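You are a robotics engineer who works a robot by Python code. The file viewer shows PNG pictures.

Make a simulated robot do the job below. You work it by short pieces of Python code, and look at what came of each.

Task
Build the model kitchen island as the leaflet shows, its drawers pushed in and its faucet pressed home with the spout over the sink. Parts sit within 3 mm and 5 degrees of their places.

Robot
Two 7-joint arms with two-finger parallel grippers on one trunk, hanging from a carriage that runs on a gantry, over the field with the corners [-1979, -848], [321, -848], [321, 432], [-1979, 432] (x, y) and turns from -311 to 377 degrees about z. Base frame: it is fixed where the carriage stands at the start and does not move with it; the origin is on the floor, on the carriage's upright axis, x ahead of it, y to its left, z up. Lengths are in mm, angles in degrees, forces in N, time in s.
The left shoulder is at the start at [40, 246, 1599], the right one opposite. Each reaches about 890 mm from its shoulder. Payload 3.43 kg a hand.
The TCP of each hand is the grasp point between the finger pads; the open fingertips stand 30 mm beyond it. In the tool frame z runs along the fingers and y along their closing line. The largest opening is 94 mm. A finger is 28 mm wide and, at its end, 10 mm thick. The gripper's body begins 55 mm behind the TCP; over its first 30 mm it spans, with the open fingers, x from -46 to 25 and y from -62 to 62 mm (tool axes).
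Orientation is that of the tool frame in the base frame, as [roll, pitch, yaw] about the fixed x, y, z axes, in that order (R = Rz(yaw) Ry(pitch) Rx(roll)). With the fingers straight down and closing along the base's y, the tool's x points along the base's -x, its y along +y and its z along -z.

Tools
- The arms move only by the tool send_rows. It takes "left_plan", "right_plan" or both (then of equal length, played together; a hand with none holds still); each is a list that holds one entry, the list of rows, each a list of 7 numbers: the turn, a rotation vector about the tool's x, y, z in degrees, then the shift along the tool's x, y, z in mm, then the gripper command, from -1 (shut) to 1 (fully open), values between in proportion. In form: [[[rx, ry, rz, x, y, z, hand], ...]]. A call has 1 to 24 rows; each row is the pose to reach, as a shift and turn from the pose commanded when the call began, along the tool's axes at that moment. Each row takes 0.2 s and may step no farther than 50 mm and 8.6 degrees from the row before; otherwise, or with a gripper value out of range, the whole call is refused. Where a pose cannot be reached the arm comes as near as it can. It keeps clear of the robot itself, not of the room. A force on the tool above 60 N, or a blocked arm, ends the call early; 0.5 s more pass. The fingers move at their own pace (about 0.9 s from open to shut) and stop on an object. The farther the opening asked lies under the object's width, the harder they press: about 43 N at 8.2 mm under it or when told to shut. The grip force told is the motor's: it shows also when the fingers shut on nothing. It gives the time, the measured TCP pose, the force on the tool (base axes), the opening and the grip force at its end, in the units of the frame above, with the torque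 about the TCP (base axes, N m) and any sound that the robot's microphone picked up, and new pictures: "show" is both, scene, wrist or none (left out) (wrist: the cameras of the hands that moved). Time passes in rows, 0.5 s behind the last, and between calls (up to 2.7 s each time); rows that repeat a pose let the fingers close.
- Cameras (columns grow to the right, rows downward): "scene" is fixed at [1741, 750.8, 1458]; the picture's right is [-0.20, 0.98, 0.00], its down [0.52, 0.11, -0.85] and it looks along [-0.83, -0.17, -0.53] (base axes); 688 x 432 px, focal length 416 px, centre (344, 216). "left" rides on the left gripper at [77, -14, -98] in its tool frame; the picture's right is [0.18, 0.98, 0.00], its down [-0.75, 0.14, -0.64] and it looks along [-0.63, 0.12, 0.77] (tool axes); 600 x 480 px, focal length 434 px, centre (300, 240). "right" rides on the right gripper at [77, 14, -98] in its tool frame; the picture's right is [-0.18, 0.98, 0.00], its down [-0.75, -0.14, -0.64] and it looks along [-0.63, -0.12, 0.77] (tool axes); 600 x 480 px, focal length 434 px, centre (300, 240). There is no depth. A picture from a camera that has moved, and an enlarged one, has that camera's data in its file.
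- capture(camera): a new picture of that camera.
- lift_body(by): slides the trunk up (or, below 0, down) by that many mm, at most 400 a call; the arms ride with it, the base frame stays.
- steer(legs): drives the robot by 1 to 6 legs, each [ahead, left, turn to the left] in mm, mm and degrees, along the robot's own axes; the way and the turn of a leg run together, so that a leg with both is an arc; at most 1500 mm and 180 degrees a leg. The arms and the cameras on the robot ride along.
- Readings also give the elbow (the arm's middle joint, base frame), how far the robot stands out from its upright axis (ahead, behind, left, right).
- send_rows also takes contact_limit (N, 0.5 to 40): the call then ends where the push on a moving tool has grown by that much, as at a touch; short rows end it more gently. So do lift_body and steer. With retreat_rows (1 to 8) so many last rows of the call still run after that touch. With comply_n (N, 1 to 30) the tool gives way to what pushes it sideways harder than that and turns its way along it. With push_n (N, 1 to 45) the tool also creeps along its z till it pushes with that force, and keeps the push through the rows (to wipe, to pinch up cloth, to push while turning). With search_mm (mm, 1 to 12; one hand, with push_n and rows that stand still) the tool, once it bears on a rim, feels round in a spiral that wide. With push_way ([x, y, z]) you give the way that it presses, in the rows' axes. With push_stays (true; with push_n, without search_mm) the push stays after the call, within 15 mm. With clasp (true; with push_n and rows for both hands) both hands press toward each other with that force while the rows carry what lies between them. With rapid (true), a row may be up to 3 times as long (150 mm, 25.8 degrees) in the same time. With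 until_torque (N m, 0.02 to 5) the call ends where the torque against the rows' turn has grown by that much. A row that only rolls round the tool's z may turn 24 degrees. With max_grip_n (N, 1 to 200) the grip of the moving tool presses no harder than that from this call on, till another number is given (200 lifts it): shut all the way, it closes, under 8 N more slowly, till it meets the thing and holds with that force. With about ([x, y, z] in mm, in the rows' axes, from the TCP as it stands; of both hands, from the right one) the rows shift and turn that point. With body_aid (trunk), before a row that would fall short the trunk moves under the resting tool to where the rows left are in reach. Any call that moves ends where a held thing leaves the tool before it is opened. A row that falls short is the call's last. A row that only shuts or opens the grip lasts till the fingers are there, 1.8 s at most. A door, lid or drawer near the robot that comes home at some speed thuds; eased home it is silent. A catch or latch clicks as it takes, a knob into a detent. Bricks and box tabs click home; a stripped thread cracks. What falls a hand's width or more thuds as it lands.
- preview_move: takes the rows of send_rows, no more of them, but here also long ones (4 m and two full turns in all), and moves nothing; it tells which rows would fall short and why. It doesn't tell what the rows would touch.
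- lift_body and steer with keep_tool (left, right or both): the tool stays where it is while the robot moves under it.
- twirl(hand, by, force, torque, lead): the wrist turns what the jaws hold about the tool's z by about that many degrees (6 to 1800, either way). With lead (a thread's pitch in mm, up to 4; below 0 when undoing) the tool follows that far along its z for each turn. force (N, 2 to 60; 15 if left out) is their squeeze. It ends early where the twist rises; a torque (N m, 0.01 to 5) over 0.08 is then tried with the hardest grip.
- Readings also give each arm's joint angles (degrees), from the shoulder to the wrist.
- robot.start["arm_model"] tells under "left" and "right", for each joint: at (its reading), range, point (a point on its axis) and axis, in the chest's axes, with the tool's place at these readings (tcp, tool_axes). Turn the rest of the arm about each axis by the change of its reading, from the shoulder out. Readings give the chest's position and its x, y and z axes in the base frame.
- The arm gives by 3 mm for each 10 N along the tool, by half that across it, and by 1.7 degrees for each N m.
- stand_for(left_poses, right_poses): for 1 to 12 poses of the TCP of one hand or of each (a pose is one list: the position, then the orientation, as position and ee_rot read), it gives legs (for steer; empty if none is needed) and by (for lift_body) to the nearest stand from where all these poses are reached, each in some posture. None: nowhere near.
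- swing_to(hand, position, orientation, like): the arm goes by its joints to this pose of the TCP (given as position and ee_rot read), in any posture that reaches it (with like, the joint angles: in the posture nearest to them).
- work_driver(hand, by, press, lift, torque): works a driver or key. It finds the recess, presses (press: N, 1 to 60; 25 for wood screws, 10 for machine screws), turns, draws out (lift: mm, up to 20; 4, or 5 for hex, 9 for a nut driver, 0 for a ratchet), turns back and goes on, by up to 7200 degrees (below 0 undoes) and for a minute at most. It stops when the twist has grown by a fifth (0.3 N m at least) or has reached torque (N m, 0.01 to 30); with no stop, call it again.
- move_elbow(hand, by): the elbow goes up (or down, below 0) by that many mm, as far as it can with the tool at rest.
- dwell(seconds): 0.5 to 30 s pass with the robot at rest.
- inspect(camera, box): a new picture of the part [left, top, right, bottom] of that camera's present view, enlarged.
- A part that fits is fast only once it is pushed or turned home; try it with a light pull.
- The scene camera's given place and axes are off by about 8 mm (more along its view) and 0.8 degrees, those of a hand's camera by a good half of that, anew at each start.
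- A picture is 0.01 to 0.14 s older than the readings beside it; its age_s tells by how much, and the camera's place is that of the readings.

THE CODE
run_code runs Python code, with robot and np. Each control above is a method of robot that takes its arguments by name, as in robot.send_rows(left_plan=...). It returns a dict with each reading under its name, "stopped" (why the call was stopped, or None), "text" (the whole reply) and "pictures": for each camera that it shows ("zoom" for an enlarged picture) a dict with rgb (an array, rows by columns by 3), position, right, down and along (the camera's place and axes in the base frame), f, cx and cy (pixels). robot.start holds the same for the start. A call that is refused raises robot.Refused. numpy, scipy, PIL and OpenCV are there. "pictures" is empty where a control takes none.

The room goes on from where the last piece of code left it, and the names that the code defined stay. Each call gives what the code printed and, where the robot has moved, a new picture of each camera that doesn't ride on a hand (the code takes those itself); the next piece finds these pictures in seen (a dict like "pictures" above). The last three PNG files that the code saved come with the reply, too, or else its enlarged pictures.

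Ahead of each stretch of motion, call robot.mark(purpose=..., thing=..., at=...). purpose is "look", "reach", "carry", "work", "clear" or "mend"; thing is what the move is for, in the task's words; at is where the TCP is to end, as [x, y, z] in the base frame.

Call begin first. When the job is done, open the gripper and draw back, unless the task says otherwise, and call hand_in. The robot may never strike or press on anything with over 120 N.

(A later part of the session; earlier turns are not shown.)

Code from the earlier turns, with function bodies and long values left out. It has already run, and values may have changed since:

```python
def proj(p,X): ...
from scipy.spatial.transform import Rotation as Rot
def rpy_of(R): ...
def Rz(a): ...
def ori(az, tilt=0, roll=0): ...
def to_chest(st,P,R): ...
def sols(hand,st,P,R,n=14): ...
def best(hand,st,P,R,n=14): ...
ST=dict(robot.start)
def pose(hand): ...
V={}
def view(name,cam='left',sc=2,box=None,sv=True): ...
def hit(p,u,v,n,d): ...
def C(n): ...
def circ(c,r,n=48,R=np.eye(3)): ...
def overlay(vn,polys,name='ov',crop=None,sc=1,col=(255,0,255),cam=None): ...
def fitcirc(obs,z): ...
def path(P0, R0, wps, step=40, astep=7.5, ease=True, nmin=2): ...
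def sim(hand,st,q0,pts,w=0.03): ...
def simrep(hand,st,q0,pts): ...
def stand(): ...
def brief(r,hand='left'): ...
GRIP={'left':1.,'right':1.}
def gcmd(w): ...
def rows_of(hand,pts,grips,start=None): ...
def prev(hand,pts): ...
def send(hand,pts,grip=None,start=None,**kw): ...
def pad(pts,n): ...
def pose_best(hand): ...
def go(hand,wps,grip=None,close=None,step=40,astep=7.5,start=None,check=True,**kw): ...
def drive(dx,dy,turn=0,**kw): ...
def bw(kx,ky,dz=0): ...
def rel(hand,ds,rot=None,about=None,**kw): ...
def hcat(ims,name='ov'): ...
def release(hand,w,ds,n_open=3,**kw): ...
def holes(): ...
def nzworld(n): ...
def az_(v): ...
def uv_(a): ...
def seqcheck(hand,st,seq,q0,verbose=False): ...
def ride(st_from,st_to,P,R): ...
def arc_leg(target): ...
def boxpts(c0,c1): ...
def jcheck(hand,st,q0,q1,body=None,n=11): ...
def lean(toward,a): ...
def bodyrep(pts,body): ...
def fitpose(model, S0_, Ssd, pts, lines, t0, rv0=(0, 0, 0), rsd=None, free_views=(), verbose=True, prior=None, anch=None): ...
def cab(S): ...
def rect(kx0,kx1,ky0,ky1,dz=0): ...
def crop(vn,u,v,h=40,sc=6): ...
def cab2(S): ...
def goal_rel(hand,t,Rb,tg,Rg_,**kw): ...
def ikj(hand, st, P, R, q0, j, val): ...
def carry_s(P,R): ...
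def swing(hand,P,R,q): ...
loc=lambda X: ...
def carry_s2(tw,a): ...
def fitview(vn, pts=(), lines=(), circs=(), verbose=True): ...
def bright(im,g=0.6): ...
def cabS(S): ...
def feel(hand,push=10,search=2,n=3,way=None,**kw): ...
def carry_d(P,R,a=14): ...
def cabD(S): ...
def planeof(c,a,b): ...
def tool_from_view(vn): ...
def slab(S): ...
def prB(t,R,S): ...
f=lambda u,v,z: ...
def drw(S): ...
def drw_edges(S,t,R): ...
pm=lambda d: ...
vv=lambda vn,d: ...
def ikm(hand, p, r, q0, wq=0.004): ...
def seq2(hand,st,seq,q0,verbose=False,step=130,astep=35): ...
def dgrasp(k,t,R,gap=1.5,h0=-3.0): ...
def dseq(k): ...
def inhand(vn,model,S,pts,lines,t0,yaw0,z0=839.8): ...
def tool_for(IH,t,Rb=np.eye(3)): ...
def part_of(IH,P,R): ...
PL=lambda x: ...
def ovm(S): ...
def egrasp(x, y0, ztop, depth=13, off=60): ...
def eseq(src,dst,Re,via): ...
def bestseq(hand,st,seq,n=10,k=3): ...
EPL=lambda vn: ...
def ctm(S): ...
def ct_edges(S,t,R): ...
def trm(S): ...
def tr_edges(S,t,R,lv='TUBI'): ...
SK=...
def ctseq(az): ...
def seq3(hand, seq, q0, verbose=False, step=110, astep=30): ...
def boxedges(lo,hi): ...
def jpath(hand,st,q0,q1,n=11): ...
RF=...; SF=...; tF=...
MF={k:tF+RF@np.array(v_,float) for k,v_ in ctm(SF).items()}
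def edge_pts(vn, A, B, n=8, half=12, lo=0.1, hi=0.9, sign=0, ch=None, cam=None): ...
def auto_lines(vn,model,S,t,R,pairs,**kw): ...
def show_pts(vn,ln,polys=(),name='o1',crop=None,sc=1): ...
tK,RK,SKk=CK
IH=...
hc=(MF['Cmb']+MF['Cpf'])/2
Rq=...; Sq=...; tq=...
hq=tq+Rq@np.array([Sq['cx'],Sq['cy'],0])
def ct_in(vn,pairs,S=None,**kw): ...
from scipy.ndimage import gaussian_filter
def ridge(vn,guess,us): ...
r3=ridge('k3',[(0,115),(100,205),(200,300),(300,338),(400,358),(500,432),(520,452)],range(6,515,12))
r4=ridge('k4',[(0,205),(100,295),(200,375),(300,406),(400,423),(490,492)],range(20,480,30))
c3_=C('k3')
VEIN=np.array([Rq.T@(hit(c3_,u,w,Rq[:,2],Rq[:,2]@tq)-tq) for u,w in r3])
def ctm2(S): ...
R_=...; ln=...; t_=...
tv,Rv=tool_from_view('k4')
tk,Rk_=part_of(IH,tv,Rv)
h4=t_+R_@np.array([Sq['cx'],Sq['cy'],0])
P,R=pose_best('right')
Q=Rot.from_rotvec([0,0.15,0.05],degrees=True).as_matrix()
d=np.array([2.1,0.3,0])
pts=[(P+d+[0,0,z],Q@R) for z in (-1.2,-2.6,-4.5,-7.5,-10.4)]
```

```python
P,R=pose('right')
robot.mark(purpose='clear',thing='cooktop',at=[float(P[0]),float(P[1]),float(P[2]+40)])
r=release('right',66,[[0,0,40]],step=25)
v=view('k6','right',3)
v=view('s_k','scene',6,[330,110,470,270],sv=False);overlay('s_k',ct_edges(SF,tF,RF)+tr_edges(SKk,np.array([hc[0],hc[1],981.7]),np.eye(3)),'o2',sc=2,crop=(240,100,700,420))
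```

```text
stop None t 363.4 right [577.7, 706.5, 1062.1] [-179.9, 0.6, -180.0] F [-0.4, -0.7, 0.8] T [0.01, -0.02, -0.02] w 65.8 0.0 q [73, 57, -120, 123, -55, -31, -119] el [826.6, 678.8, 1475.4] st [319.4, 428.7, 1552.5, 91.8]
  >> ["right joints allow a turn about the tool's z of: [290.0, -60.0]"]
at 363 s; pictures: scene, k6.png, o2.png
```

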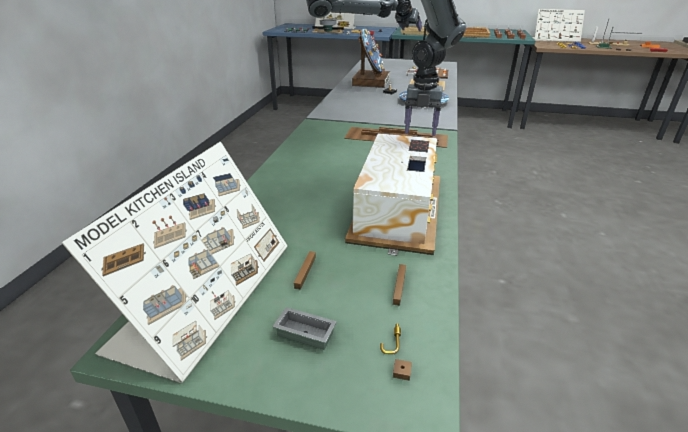

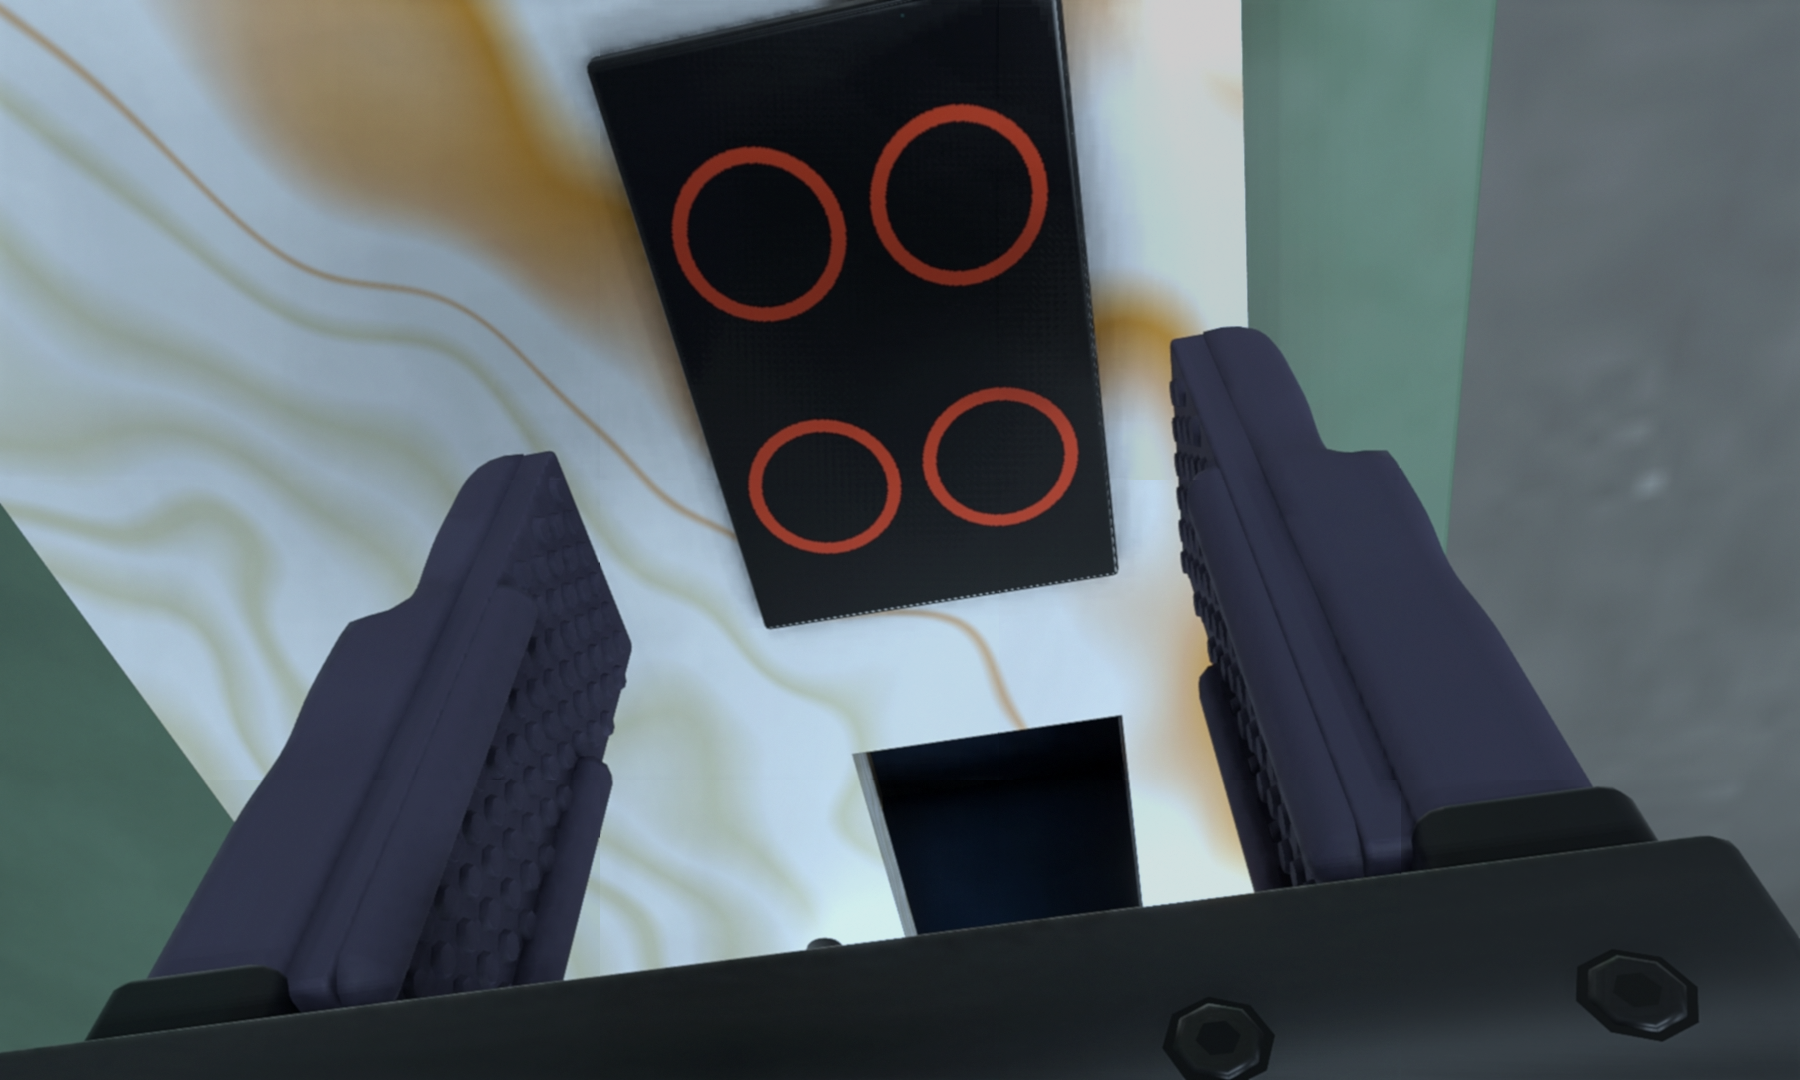

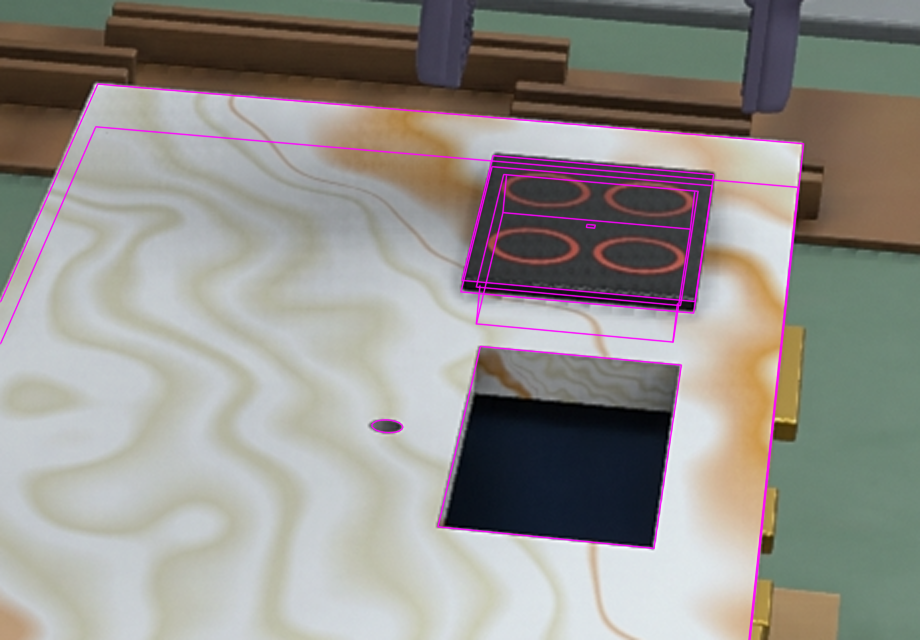

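```python
tS,RS,SS=SK
def sink_tool(t,Rb,end,tilt,roll,depth=7.0):
    # lean toward the sink's local +y; lowest fingertip corner 'depth' under the flange top; contact chord centred
    Rl=ori(90,tilt,roll);a=np.radians(tilt);h=depth-1
    yc=-(h/np.tan(a)-h*np.tan(a))/2
    corner=np.array([end*51.3,yc,SS['H']-depth]);sx=1 if Rl[2,0]<0 else -1
    Pl=corner-Rl@np.array([14*sx,0,30.4])
    return t+Rb@Pl,Rb@Rl
hs=(MF['Smb']+MF['Spf'])/2;print(hs)
Pn,Rn=pose('right');qn=ST['right_joint angles'];sn=stand()
lo=[sn[0],sn[1],1392,sn[3]];hi=[sn[0],sn[1],1540,sn[3]]
for end in (1,-1):
  for tilt in (17,):
    for roll in (0,180):
      for fy in (0,180):
        Pg,Rg=sink_tool(tS,RS,end,tilt,roll);Pe,Re=sink_tool(np.array([hs[0],hs[1],991.7-25+6]),Rz(fy),end,tilt,roll)
        seq=[(sn,Pn,Rn),(sn,Pg+[0,0,200],Rg),(lo,Pg+[0,0,40],Rg),(lo,Pg,Rg),(hi,Pg+[0,0,170],Rg),(hi,Pe+[0,0,35],Re),(hi,Pe,Re)]
        print(end,tilt,roll,fy,Pg.round(),Pe.round(),seq3('right',seq,qn), best('right',lo,Pg,Rg,6))
```

```text
[701.07077902 710.59255902 991.64139957]
1 17 0 0 [1203.  498.  893.] [ 752.  706. 1026.] (194.9, 0, 1302, [26, 45, -147, 2, 84, 48, -172]) (32, [24, 49, 109, 34, 49, -42, -56], [838, 556, 1206])
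1 17 0 180 [1203.  498.  893.] [ 650.  715. 1026.] (3.4, 0, 1338, [72, 58, -118, 106, -62, -8, -43]) (46, [-4, 37, 85, 48, -6, -68, 20], [794, 470, 1141])
1 17 180 0 [1203.  498.  893.] [ 752.  706. 1026.] (418.7, 0, 1182, [1, 21, -147, 2, -84, -115, -172]) (34, [-22, 49, 68, 36, -46, -48, -105], [840, 420, 1201])
1 17 180 180 [1203.  498.  893.] [ 650.  715. 1026.] (270.3, 0, 1182, [89, 30, -147, 117, -56, -16, -172]) (39, [-15, 43, 78, 41, -35, -59, -123], [819, 430, 1171])
-1 17 0 0 [1217.  599.  893.] [ 650.  706. 1026.] (123.1, 0, 1373, [-66, 147, 9, 136, -31, -35, -172]) (12, [26, 54, 85, 14, 36, -44, -21], [853, 564, 1236])
-1 17 0 180 [1217.  599.  893.] [ 752.  715. 1026.] (43.7, 0, 1373, [-66, 128, -1, 111, -25, 5, -46]) (10, [26, 67, -86, 12, -36, 29, 158], [862, 559, 1250])
-1 17 180 0 [1217.  599.  893.] [ 650.  706. 1026.] (448.5, 0, 1180, [3, 11, -147, 2, -84, -115, -172]) (25, [1, 51, 61, 27, -24, -57, -127], [844, 503, 1201])
-1 17 180 180 [1217.  599.  893.] [ 752.  715. 1026.] (310.3, 0, 1180, [86, 39, -147, 116, -65, -25, -172]) (20, [0, 55, 54, 22, -31, -52, -116], [856, 505, 1220])
at 363 s; pictures: none, as the robot has not moved
```

```python
def best3(hand,seq,n=10,k=3):
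    ss=sols(hand,seq[0][0],seq[0][1],seq[0][2],n);out=[];sn_=[]
    for m,q,e in ss:
        if any(np.abs(q-x).max()<30 for x in sn_): continue
        sn_.append(q);q,_=ikm(hand,*to_chest(*seq[0]),q);o=seq3(hand,seq,q);out.append((o[0]<2,o[1],o[2],q.round().astype(int).tolist(),o[3]))
        if len(sn_)>=k: break
    return sorted(out,reverse=True)
for end in (1,):
  for tilt in (17,):
    for roll in (0,180):
      for fy in (0,180):
        Pg,Rg=sink_tool(tS,RS,end,tilt,roll);Pe,Re=sink_tool(np.array([hs[0],hs[1],991.7-25+6]),Rz(fy),end,tilt,roll)
        seq=[(lo,Pg,Rg),(hi,Pg+[0,0,170],Rg),(hi,Pe+[0,0,35],Re),(hi,Pe,Re)]
        print(end,tilt,roll,fy)
        for o in best3('right',seq,14,4): print('    ',o)
```

```text
1 17 0 0
     (True, 0, 1205, [27, 52, 115, 32, 51, -36, -63], [9, -23, 58, 112, 71, -84, -130])
     (False, 0, 1303, [154, 126, -123, 32, -50, -38, 87], [141, 147, -147, 113, -70, -35, 66])
     (False, 0, 1210, [-4, 37, 85, 48, -8, -68, 22], [8, -23, 82, 112, -70, -84, -11])
     (False, 0, 1210, [-20, 47, 71, 37, -44, -51, 70], [8, -23, 82, 112, -70, -84, -11])
1 17 0 180
     (False, 0, 1206, [22, 48, 107, 34, 48, -45, -53], [-16, 12, -1, 109, 34, -114, 150])
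     (False, 0, 1206, [4, 37, 88, 47, 15, -67, -4], [-16, 12, -1, 109, 34, -114, 150])
     (False, 0, 1206, [-7, 38, 84, 47, -14, -67, 30], [-16, 12, -1, 109, 34, -114, 150])
     (False, 0, 1206, [-21, 48, 70, 37, -44, -51, 72], [-16, 12, -1, 109, 34, -114, 150])
1 17 180 0
     (True, 22, 1424, [8, 86, -96, 48, -6, 22, 6], [13, 88, -73, 117, -15, -28, -82])
     (True, 22, 1424, [-19, 85, -62, 47, -11, 21, 1], [-18, 87, -40, 117, -16, -29, -83])
     (True, 15, 1324, [-35, 65, 23, 32, -50, -7, -61], [-41, 38, 21, 114, -54, -42, -114])
     (False, 0, 1210, [-13, 42, 80, 43, -31, -62, -129], [4, -18, 77, 110, -84, -81, -172])
1 17 180 180
     (True, 11, 1424, [3, 86, -89, 48, -7, 22, 5], [71, 58, -117, 106, -62, -8, 137])
     (True, 8, 1423, [-27, 85, -52, 47, -13, 21, -2], [71, 59, -117, 106, -62, -8, 137])
     (False, 0, 1206, [-17, 44, 75, 40, -39, -57, -118], [-16, 5, 8, 110, 15, -112, -20])
     (False, 0, 1206, [-26, 53, 58, 32, -50, -38, -93], [-16, 5, 8, 110, 15, -112, -20])
at 363 s; pictures: none, as the robot has not moved
```

```python
Pg,Rg=sink_tool(tS,RS,1,17,180)
Ph=Pg+[0,0,36+160]
qh,e=ikm('right',*to_chest(sn,Ph,Rg),np.array([8,86,-96,55,-6,22,6.]));print(qh.round(),e,Pg)
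jpath('right',sn,qn,qh)
wps=[(np.array([880,620,1085.]),ori(-95,0)),(Ph,Rg)]
print(seq3('right',[(sn,Pn,Rn)]+[(sn,*w) for w in wps],qn,True))
pts=path(Pn,Rn,wps,step=44,astep=7.6);print(len(pts))
```

```text
[  9.  93. -94.  55.  -8.  21.   5.] 5.2169747536713094e-05 [1203.47209487  497.828207    893.01825964]
   [ 579.  706. 1063.] tip [ 579.  706. 1033.] z [ 0.01 -0.   -1.  ] el [ 826.  679. 1475.]
   [ 606.  698. 1028.] tip [605. 695. 998.] z [-0.03 -0.07 -1.  ] el [ 839.  655. 1462.]
   [643. 687. 996.] tip [641. 683. 966.] z [-0.06 -0.12 -0.99] el [ 851.  630. 1454.]
   [690. 673. 968.] tip [688. 668. 939.] z [-0.08 -0.14 -0.99] el [ 862.  604. 1450.]
   [748. 654. 947.] tip [746. 650. 917.] z [-0.08 -0.15 -0.99] el [ 872.  580. 1451.]
   [816. 630. 934.] tip [814. 626. 905.] z [-0.07 -0.14 -0.99] el [ 881.  556. 1457.]
   [891. 603. 934.] tip [890. 599. 904.] z [-0.03 -0.12 -0.99] el [ 888.  536. 1467.]
   [971. 573. 948.] tip [972. 570. 919.] z [ 0.03 -0.1  -0.99] el [ 894.  518. 1481.]
   [1052.  543.  979.] tip [1056.  541.  949.] z [ 0.11 -0.08 -0.99] el [ 899.  503. 1497.]
   [1131.  517. 1026.] tip [1137.  515.  997.] z [ 0.2  -0.06 -0.98] el [ 902.  493. 1516.]
   [1203.  498. 1089.] tip [1212.  497. 1060.] z [ 0.29 -0.04 -0.96] el [ 904.  487. 1537.]
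    [319, 429, 1552, 92] [ 880.  620. 1085.] [  63  104 -112  110  -41   -9  -82] 34 0.0 [ 901.  433. 1567.]
    [319, 429, 1552, 92] [1203.  498. 1089.] [  30   93 -113   55  -10   20    2] 34 0.0 [ 904.  482. 1536.]
(0.0, 19, 1491, [30, 93, -113, 55, -10, 20, 2])
27
at 363 s; pictures: none, as the robot has not moved
```

```python
P,R=pose_best('right');n=24
w=np.ones(n);w[0]=.6;w[-1]=.45;f=np.cumsum(w)/w.sum()
u=np.linspace(0,1,n+1)[1:];fp=0.5*f+0.5*(3*u**2-2*u**3)
pts=[(P+(Ph-P)*b+np.array([0,0,12*np.sin(np.pi*b)]),lean(-7.7,17*a)@ori(-187.7*a)) for a,b in zip(f,fp)]
print(np.degrees(Rot.from_matrix(pts[-1][1].T@Rg).magnitude()),max(np.degrees(Rot.from_matrix(a[1].T@b[1]).magnitude()) for a,b in zip(pts,pts[1:])),max(np.linalg.norm(a[0]-b[0]) for a,b in zip(pts,pts[1:])))
t=robot.preview_move(right_plan=[rows_of('right',pts,GRIP['right'],(P,R))])['text'];print(t)
if 'every row' in t:
    robot.mark(purpose='reach',thing='sink',at=[float(x) for x in Pg])
    r=send('right',pts,list(np.linspace(GRIP['right'],gcmd(25),n)),start=(P,R))
    v=view('n0','right',3)
    overlay('n0',tr_edges(SS,tS,RS),'n0')
```

```text
0.044734230423178825 8.176441742082604 34.914892624208164
right hand would fall short: row 23, 24 (row 23: joint 3, 7 at its end (1 is at the shoulder); short by 7.0 mm and 164.0 degrees; another posture of the arm reaches the last pose; with body_aid the robot looks for a place from which the rows are in reach)
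at 363 s; pictures: scene
```

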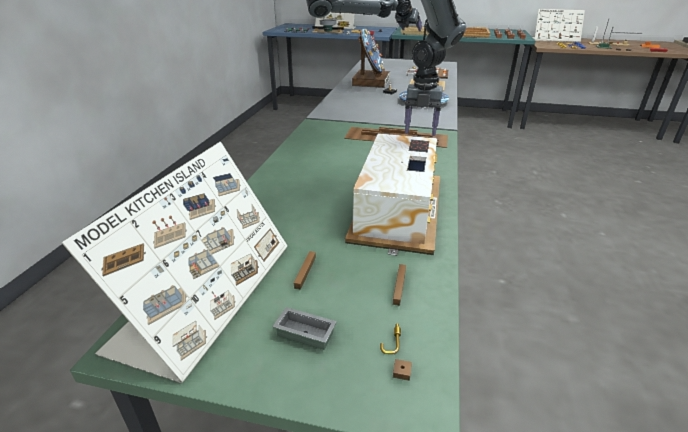

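```python
rows=np.array(rows_of('right',pts,list(np.linspace(GRIP['right'],gcmd(25),n)),(P,R)),float)
for i in range(1,n):
    if rows[i,:3]@rows[i-1,:3]<0: rows[i,:3]*=1-360/np.linalg.norm(rows[i,:3])
print(rows[-4:].round(1))
t=robot.preview_move(right_plan=[rows.tolist()])['text'];print(t)
if 'every row' in t:
    robot.mark(purpose='reach',thing='sink',at=[float(x) for x in Pg])
    r=brief(robot.send_rows(right_plan=[rows.tolist()]),'right');GRIP['right']=gcmd(25)
    v=view('n0','right',3)
    overlay('n0',tr_edges(SS,tS,RS),'n0')
```

```text
[[-2.100e+01 -5.200e+00  1.664e+02 -5.793e+02 -1.933e+02 -2.280e+01
  -4.000e-01]
 [-2.330e+01 -4.000e+00  1.743e+02 -6.001e+02 -2.003e+02 -2.230e+01
  -4.000e-01]
 [-2.580e+01 -2.600e+00  1.821e+02 -6.183e+02 -2.064e+02 -2.180e+01
  -4.000e-01]
 [-2.690e+01 -1.900e+00  1.856e+02 -6.260e+02 -2.089e+02 -2.160e+01
  -5.000e-01]]
every row is in reach
stop None t 369.2 right [1202.8, 497.2, 1087.7] [179.9, -16.7, -7.4] F [-0.4, -1.1, 0.0] T [0.02, 0.0, -0.01] w 25.0 0.0 q [70, 95, -144, 54, -17, 20, -6] el [901.6, 470.3, 1530.0] st [319.4, 429.5, 1549.5, 91.8]
  >> ["right joints allow a turn about the tool's z of: [170.0, -170.0]"]
at 369 s; pictures: scene, n0.png
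```

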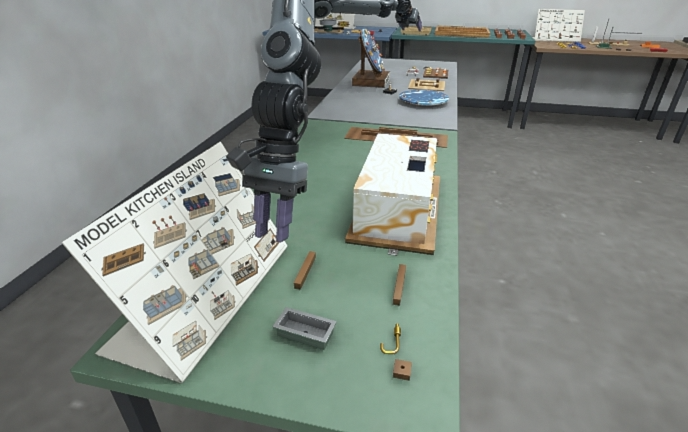

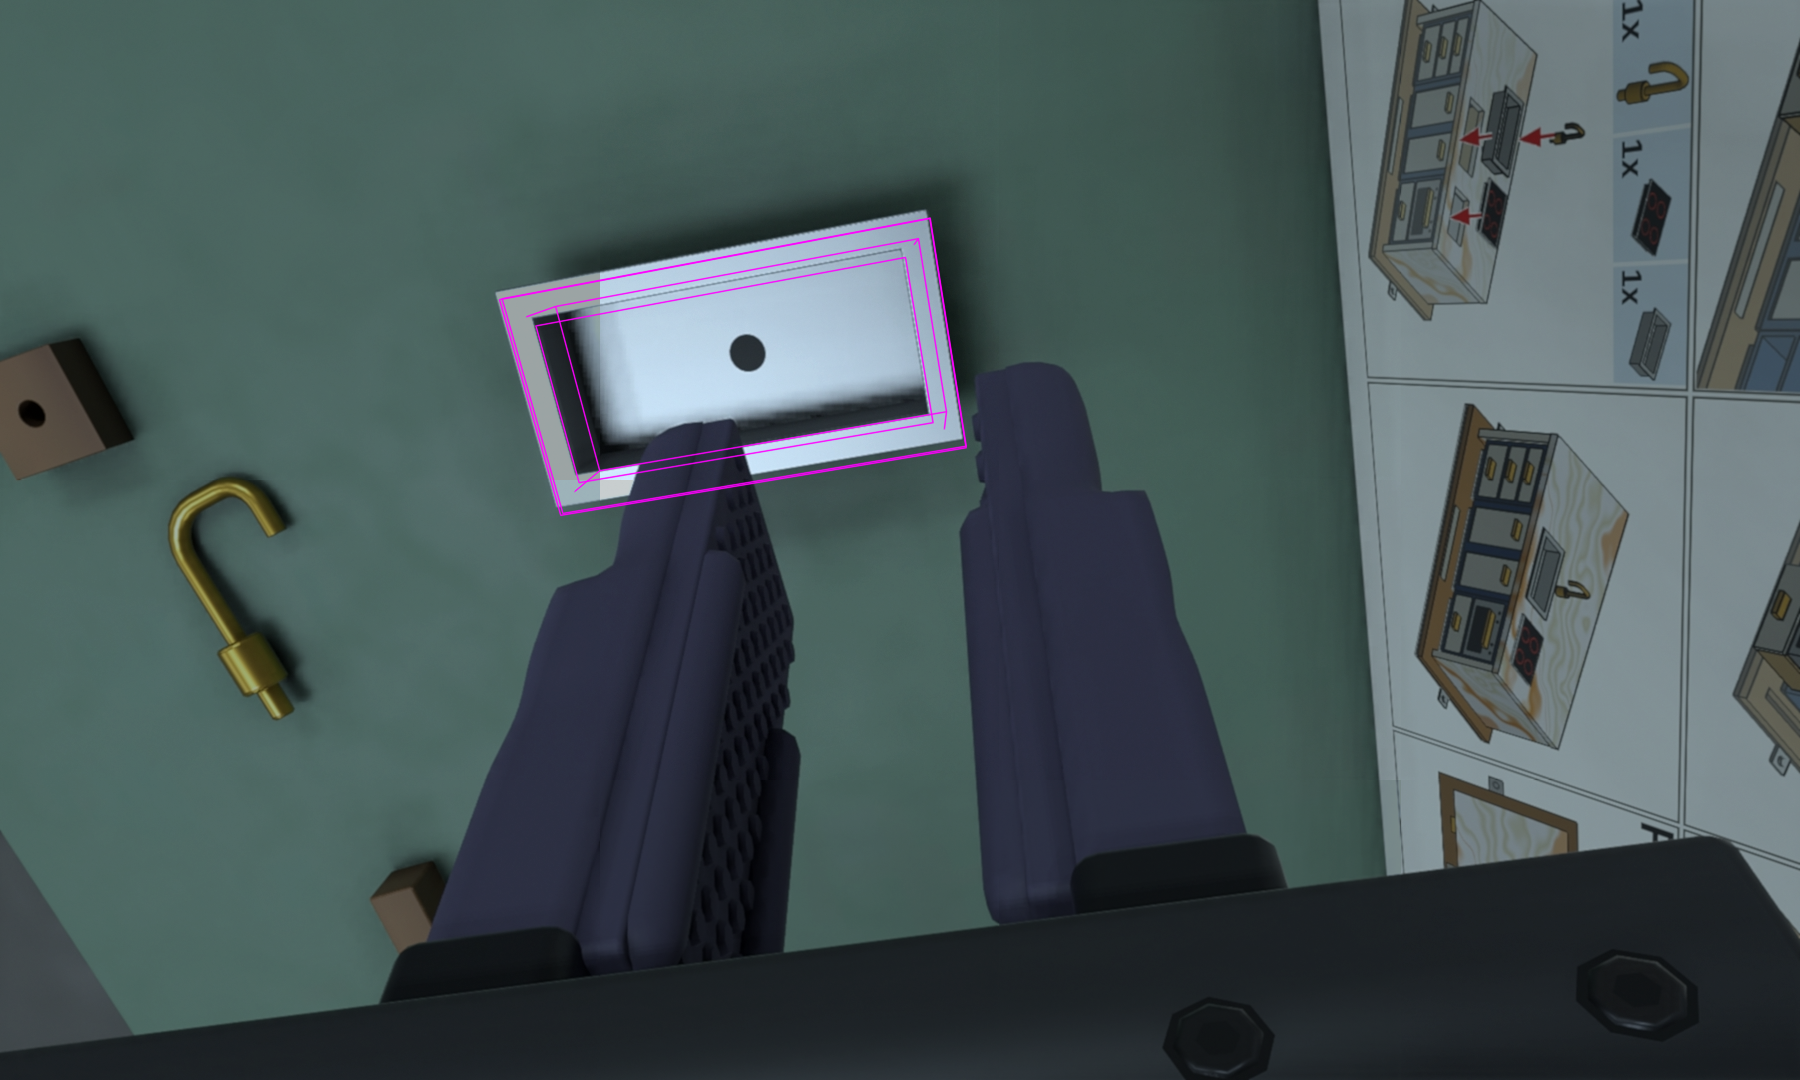

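```python
v=view('f0','right',6,[0,100,130,260])
P,R=pose_best('right')
prev('right',path(P,R,[(P-[0,0,36],R)]))
Pe,Re=sink_tool(np.array([hs[0],hs[1],991.7-25+6]),Rz(0),1,17,180)
prev('right',[(P-[0,0,36],R)]+path(P-[0,0,36],R,[(Pe+[0,0,40],Re),(Pe,Re)],step=44))
r=brief(robot.lift_body(by=-160),'right')
v=view('n1','right',3)
overlay('n1',tr_edges(SS,tS,RS),'n1')
```

```text
preview: every row is in reach
  preview: every row is in reach
stop None t 371.7 right [1203.7, 498.7, 927.6] [179.9, -16.7, -7.4] F [0.3, -0.3, 0.2] T [-0.01, -0.02, 0.03] w 25.0 0.1 q [70, 95, -144, 54, -18, 20, -6] el [901.5, 468.2, 1370.2] st [319.8, 429.5, 1389.2, 91.8]
at 372 s; pictures: scene, f0.png, n1.png
```

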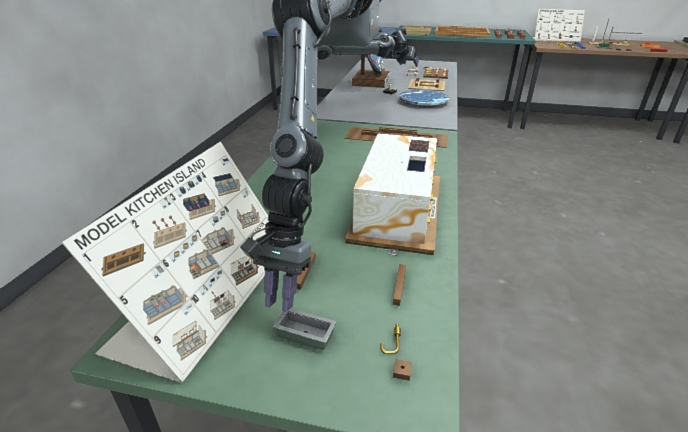

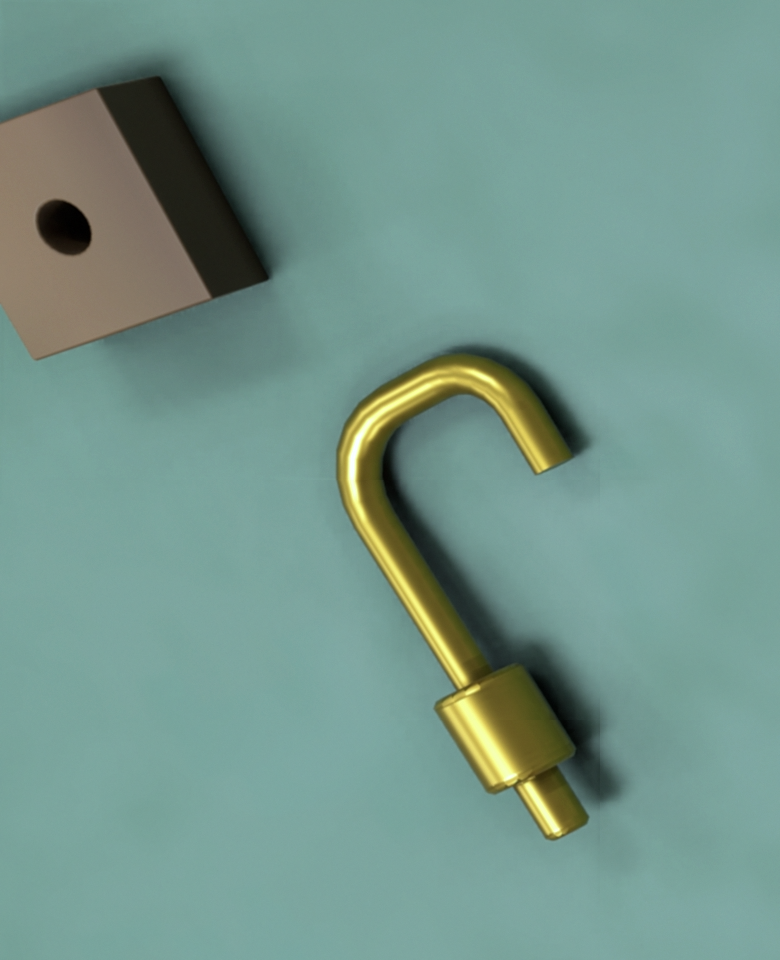

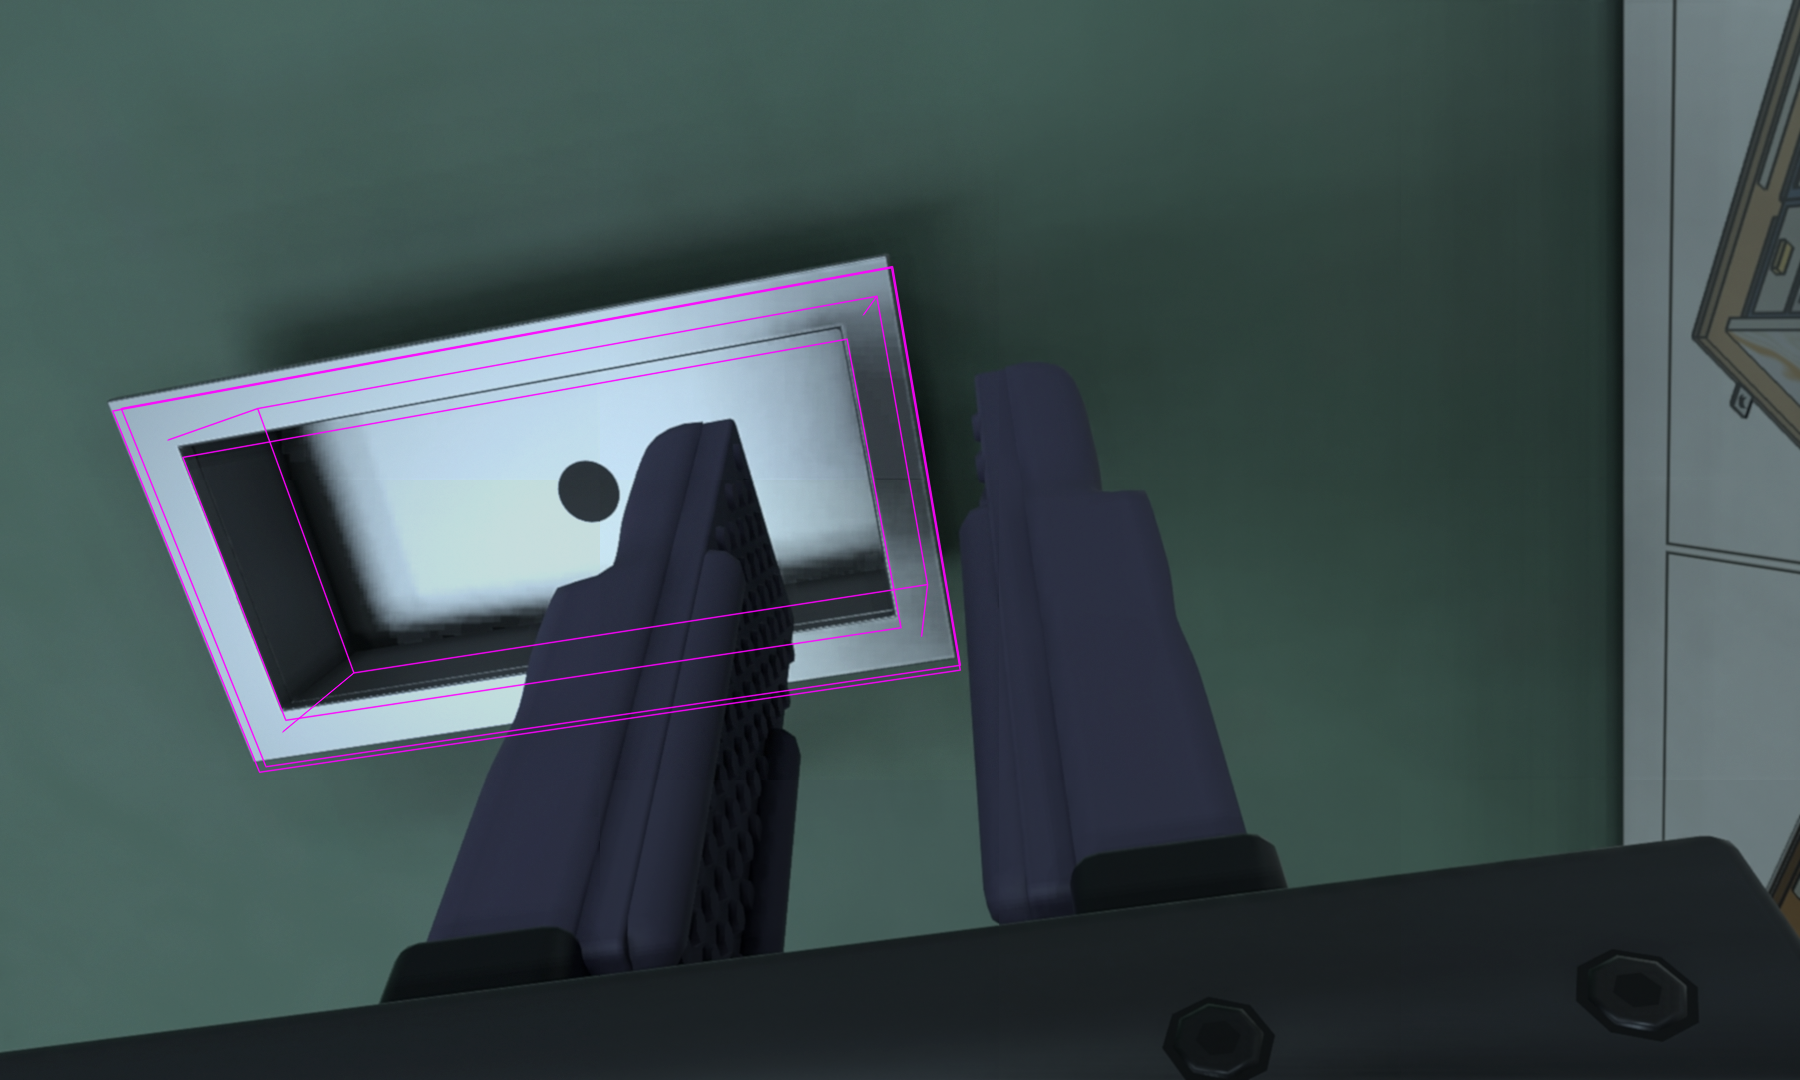

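```python
pts_=vv('n1',dict(Tmf=(108,402),Tpf=(886,256),Tpb=(955,657),Tmb=(255,762),Imf=(178,446),Ipf=(841,327),Ipb=(895,615),Imb=(282,711)))+vv('n0',dict(Tmf=(496,293),Tpf=(926,211),Tpb=(962,439),Tmb=(558,507),Imf=(532,319),Ipf=(901,249),Ipb=(929,414),Imb=(576,475)))+vv('c0',dict(Tmb=(1212,27),Tmf=(1447,7),Tpf=(1381,424),Tpb=(1189,438),Imb=(1241,57),Imf=(1411,42),Ipf=(1358,402),Ipb=(1215,414)))
tS2,RS2,SS2=fitpose(trm,SS,dict(a=.5,b=.4,e=.5,f=.4),pts_,[],tS,(0,0,-97.7),rsd=(.15,.15,1),free_views=('n0','n1'),prior=lambda t,R,S:[(t[2]-839.8)/.7])
tv,Rv=tool_from_view('n1');print(tv.round(1),rpy_of(Rv).round(2))
SK=(tS2,RS2,SS2);tS,RS,SS=SK
Pg,Rg=sink_tool(tS,RS,1,17,180,depth=7.5);print(Pg)
robot.mark(purpose='reach',thing='sink',at=[float(x) for x in Pg])
P,R=pose_best('right');Pt=P+(Pg-tv);Rt=(Rg@Rv.T)@R
pts=path(P,R,[(Pt,Rt)],step=14);prev('right',pts)
r=send('right',pts,GRIP['right'],start=(P,R))
v=view('n2','right',3)
overlay('n2',tr_edges(SS,tS,RS),'n2')
```

```text
rms 0.6 []
t [1216.45  548.71  839.17] +- [0.16 0.23 0.49] rv [ 4.000e-02  1.000e-02 -9.762e+01] +- [0.13 0.13 0.07] {'a': 54.86, 'b': 27.84, 'e': 47.49, 'f': 20.3} {'n0': [-0.1, 0.29, 0.07, -0.02, -0.0, -0.01], 'n1': [-0.39, -0.0, 0.2, 0.0, -0.0, -0.0]}
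[1203.8  498.4  926.4] [179.85 -16.74  -7.34]
[1204.53641653  498.51458842  891.84910013]
  preview: every row is in reach
stop None t 372.9 right [1203.7, 497.8, 893.7] [-179.9, -17.2, -7.5] F [-0.5, -0.1, 0.1] T [-0.02, 0.04, 0.0] w 25.0 0.1 q [49, 84, -148, 48, 4, 22, 18] el [899.2, 510.7, 1338.4] st [319.8, 429.5, 1389.2, 91.8]
  >> ["right joints allow a turn about the tool's z of: [160.0, -190.0]"]
at 373 s; pictures: scene, n2.png
```

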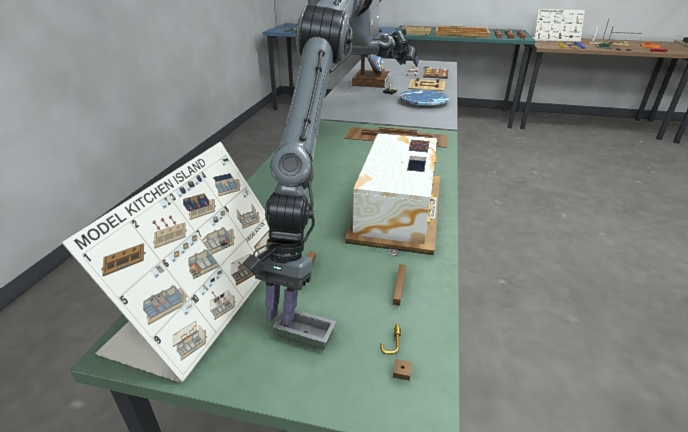

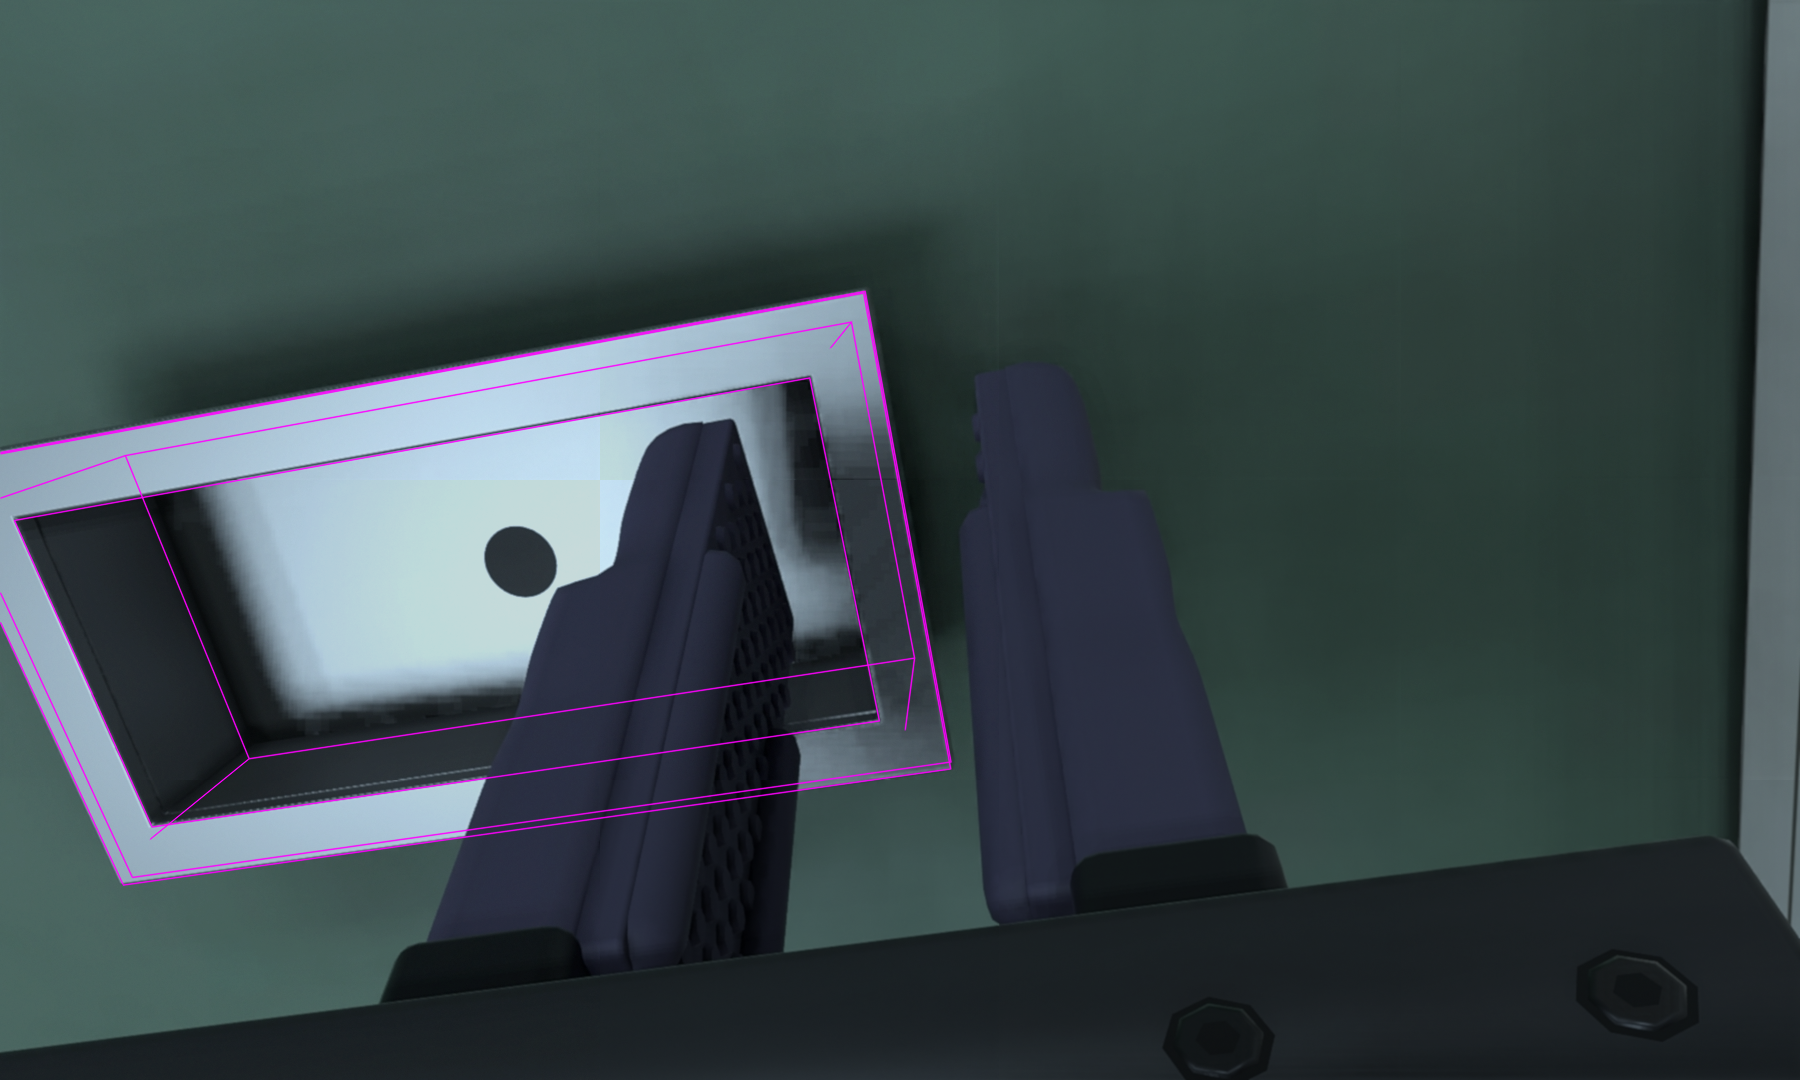

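```python
P,R=pose_best('right')
r=send('right',[(P,R)],-1,start=(P,R))
v=view('n3','right',3)
```

```text
stop None t 373.6 right [1203.8, 497.8, 893.9] [-179.9, -17.1, -8.1] F [0.1, -0.4, 0.3] T [-0.01, 0.02, 0.0] w 7.7 42.7 q [50, 84, -148, 48, 4, 22, 18] el [897.2, 505.1, 1335.9] st [319.9, 429.5, 1389.2, 91.8]
  >> ["right joints allow a turn about the tool's z of: [160.0, -190.0]"]
at 374 s; pictures: scene, n3.png
```

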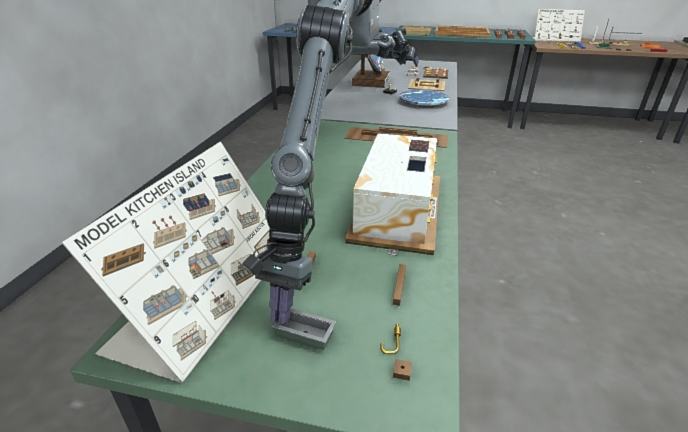

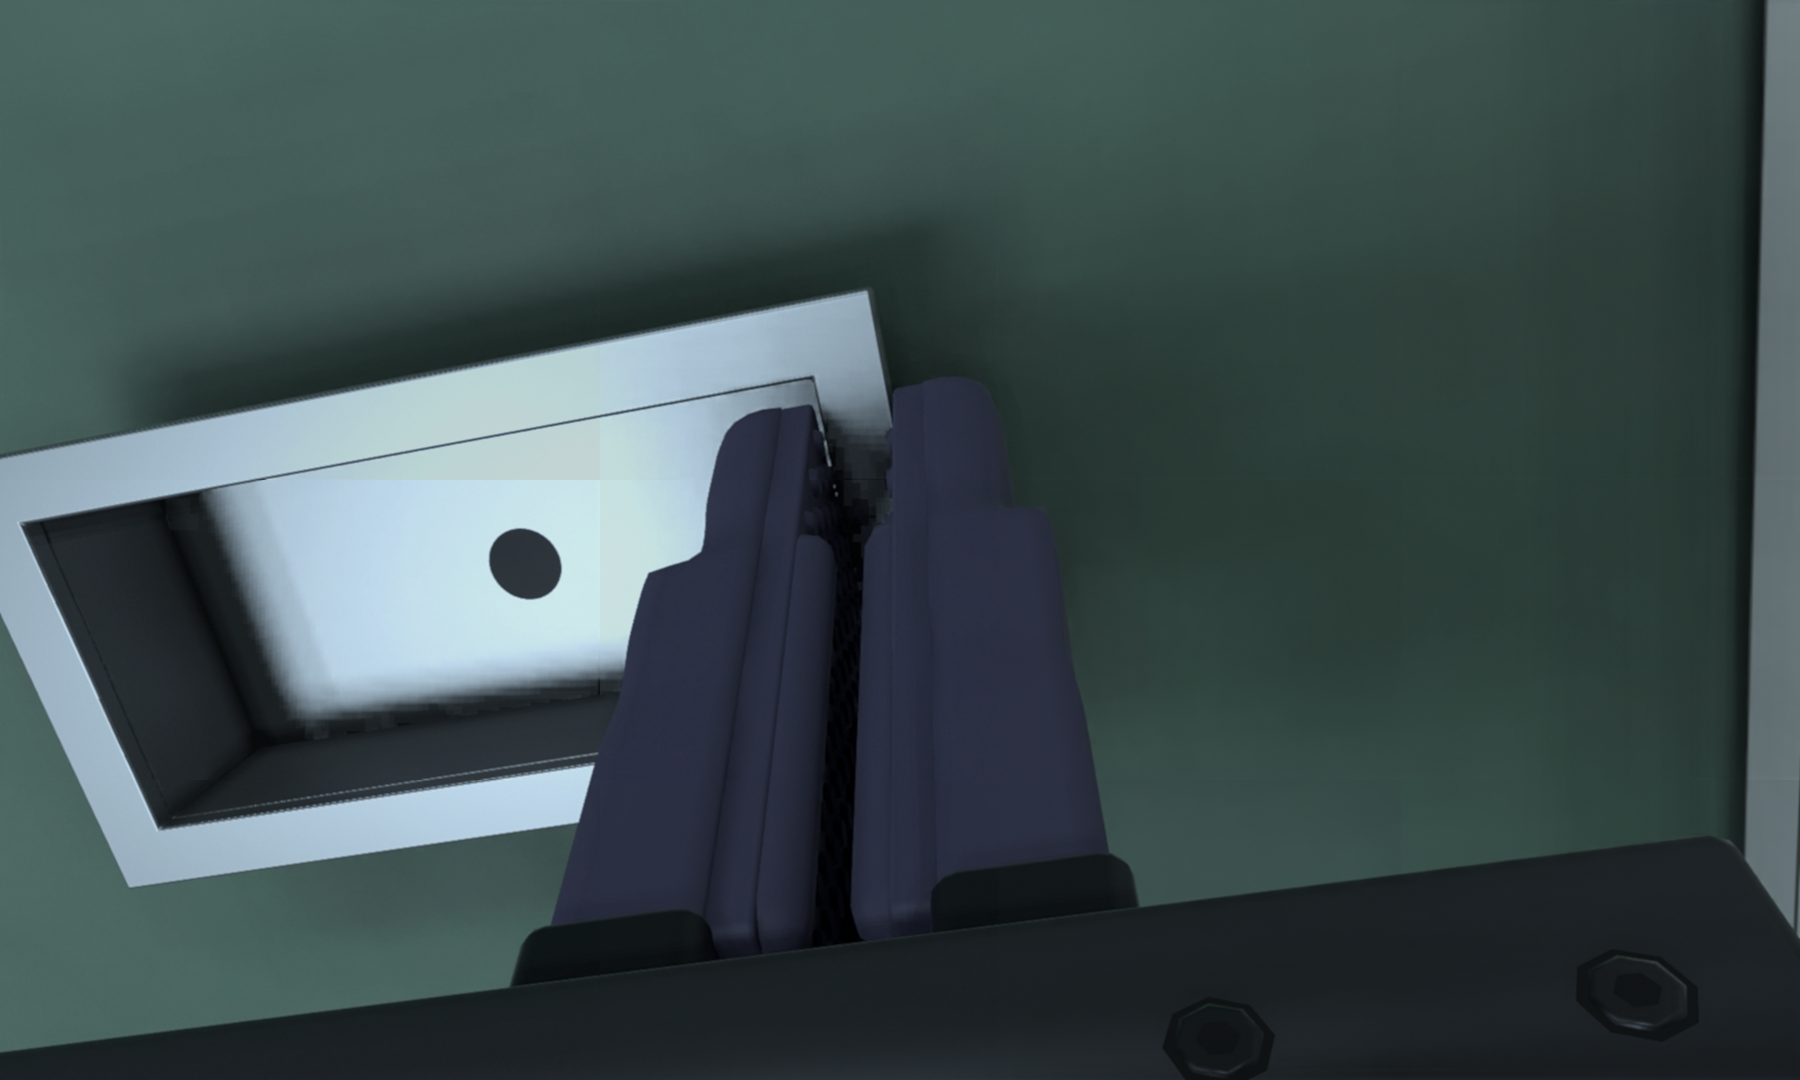

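```python
robot.mark(purpose='carry',thing='sink',at=[float(x) for x in Pe])
r=brief(robot.lift_body(by=155),'right')
v=view('n4','right',3)
v=view('s_l','scene',6,[240,215,350,310])
```

```text
stop None t 376.1 right [1203.1, 497.7, 1047.3] [180.0, -17.1, -8.1] F [0.3, -0.6, -0.1] T [-0.1, 0.01, -0.04] w 7.7 43.1 q [47, 84, -145, 47, 4, 22, 18] el [894.8, 510.5, 1492.9] st [319.8, 429.6, 1546.3, 91.8]
at 376 s; pictures: scene, n4.png, s_l.png
```

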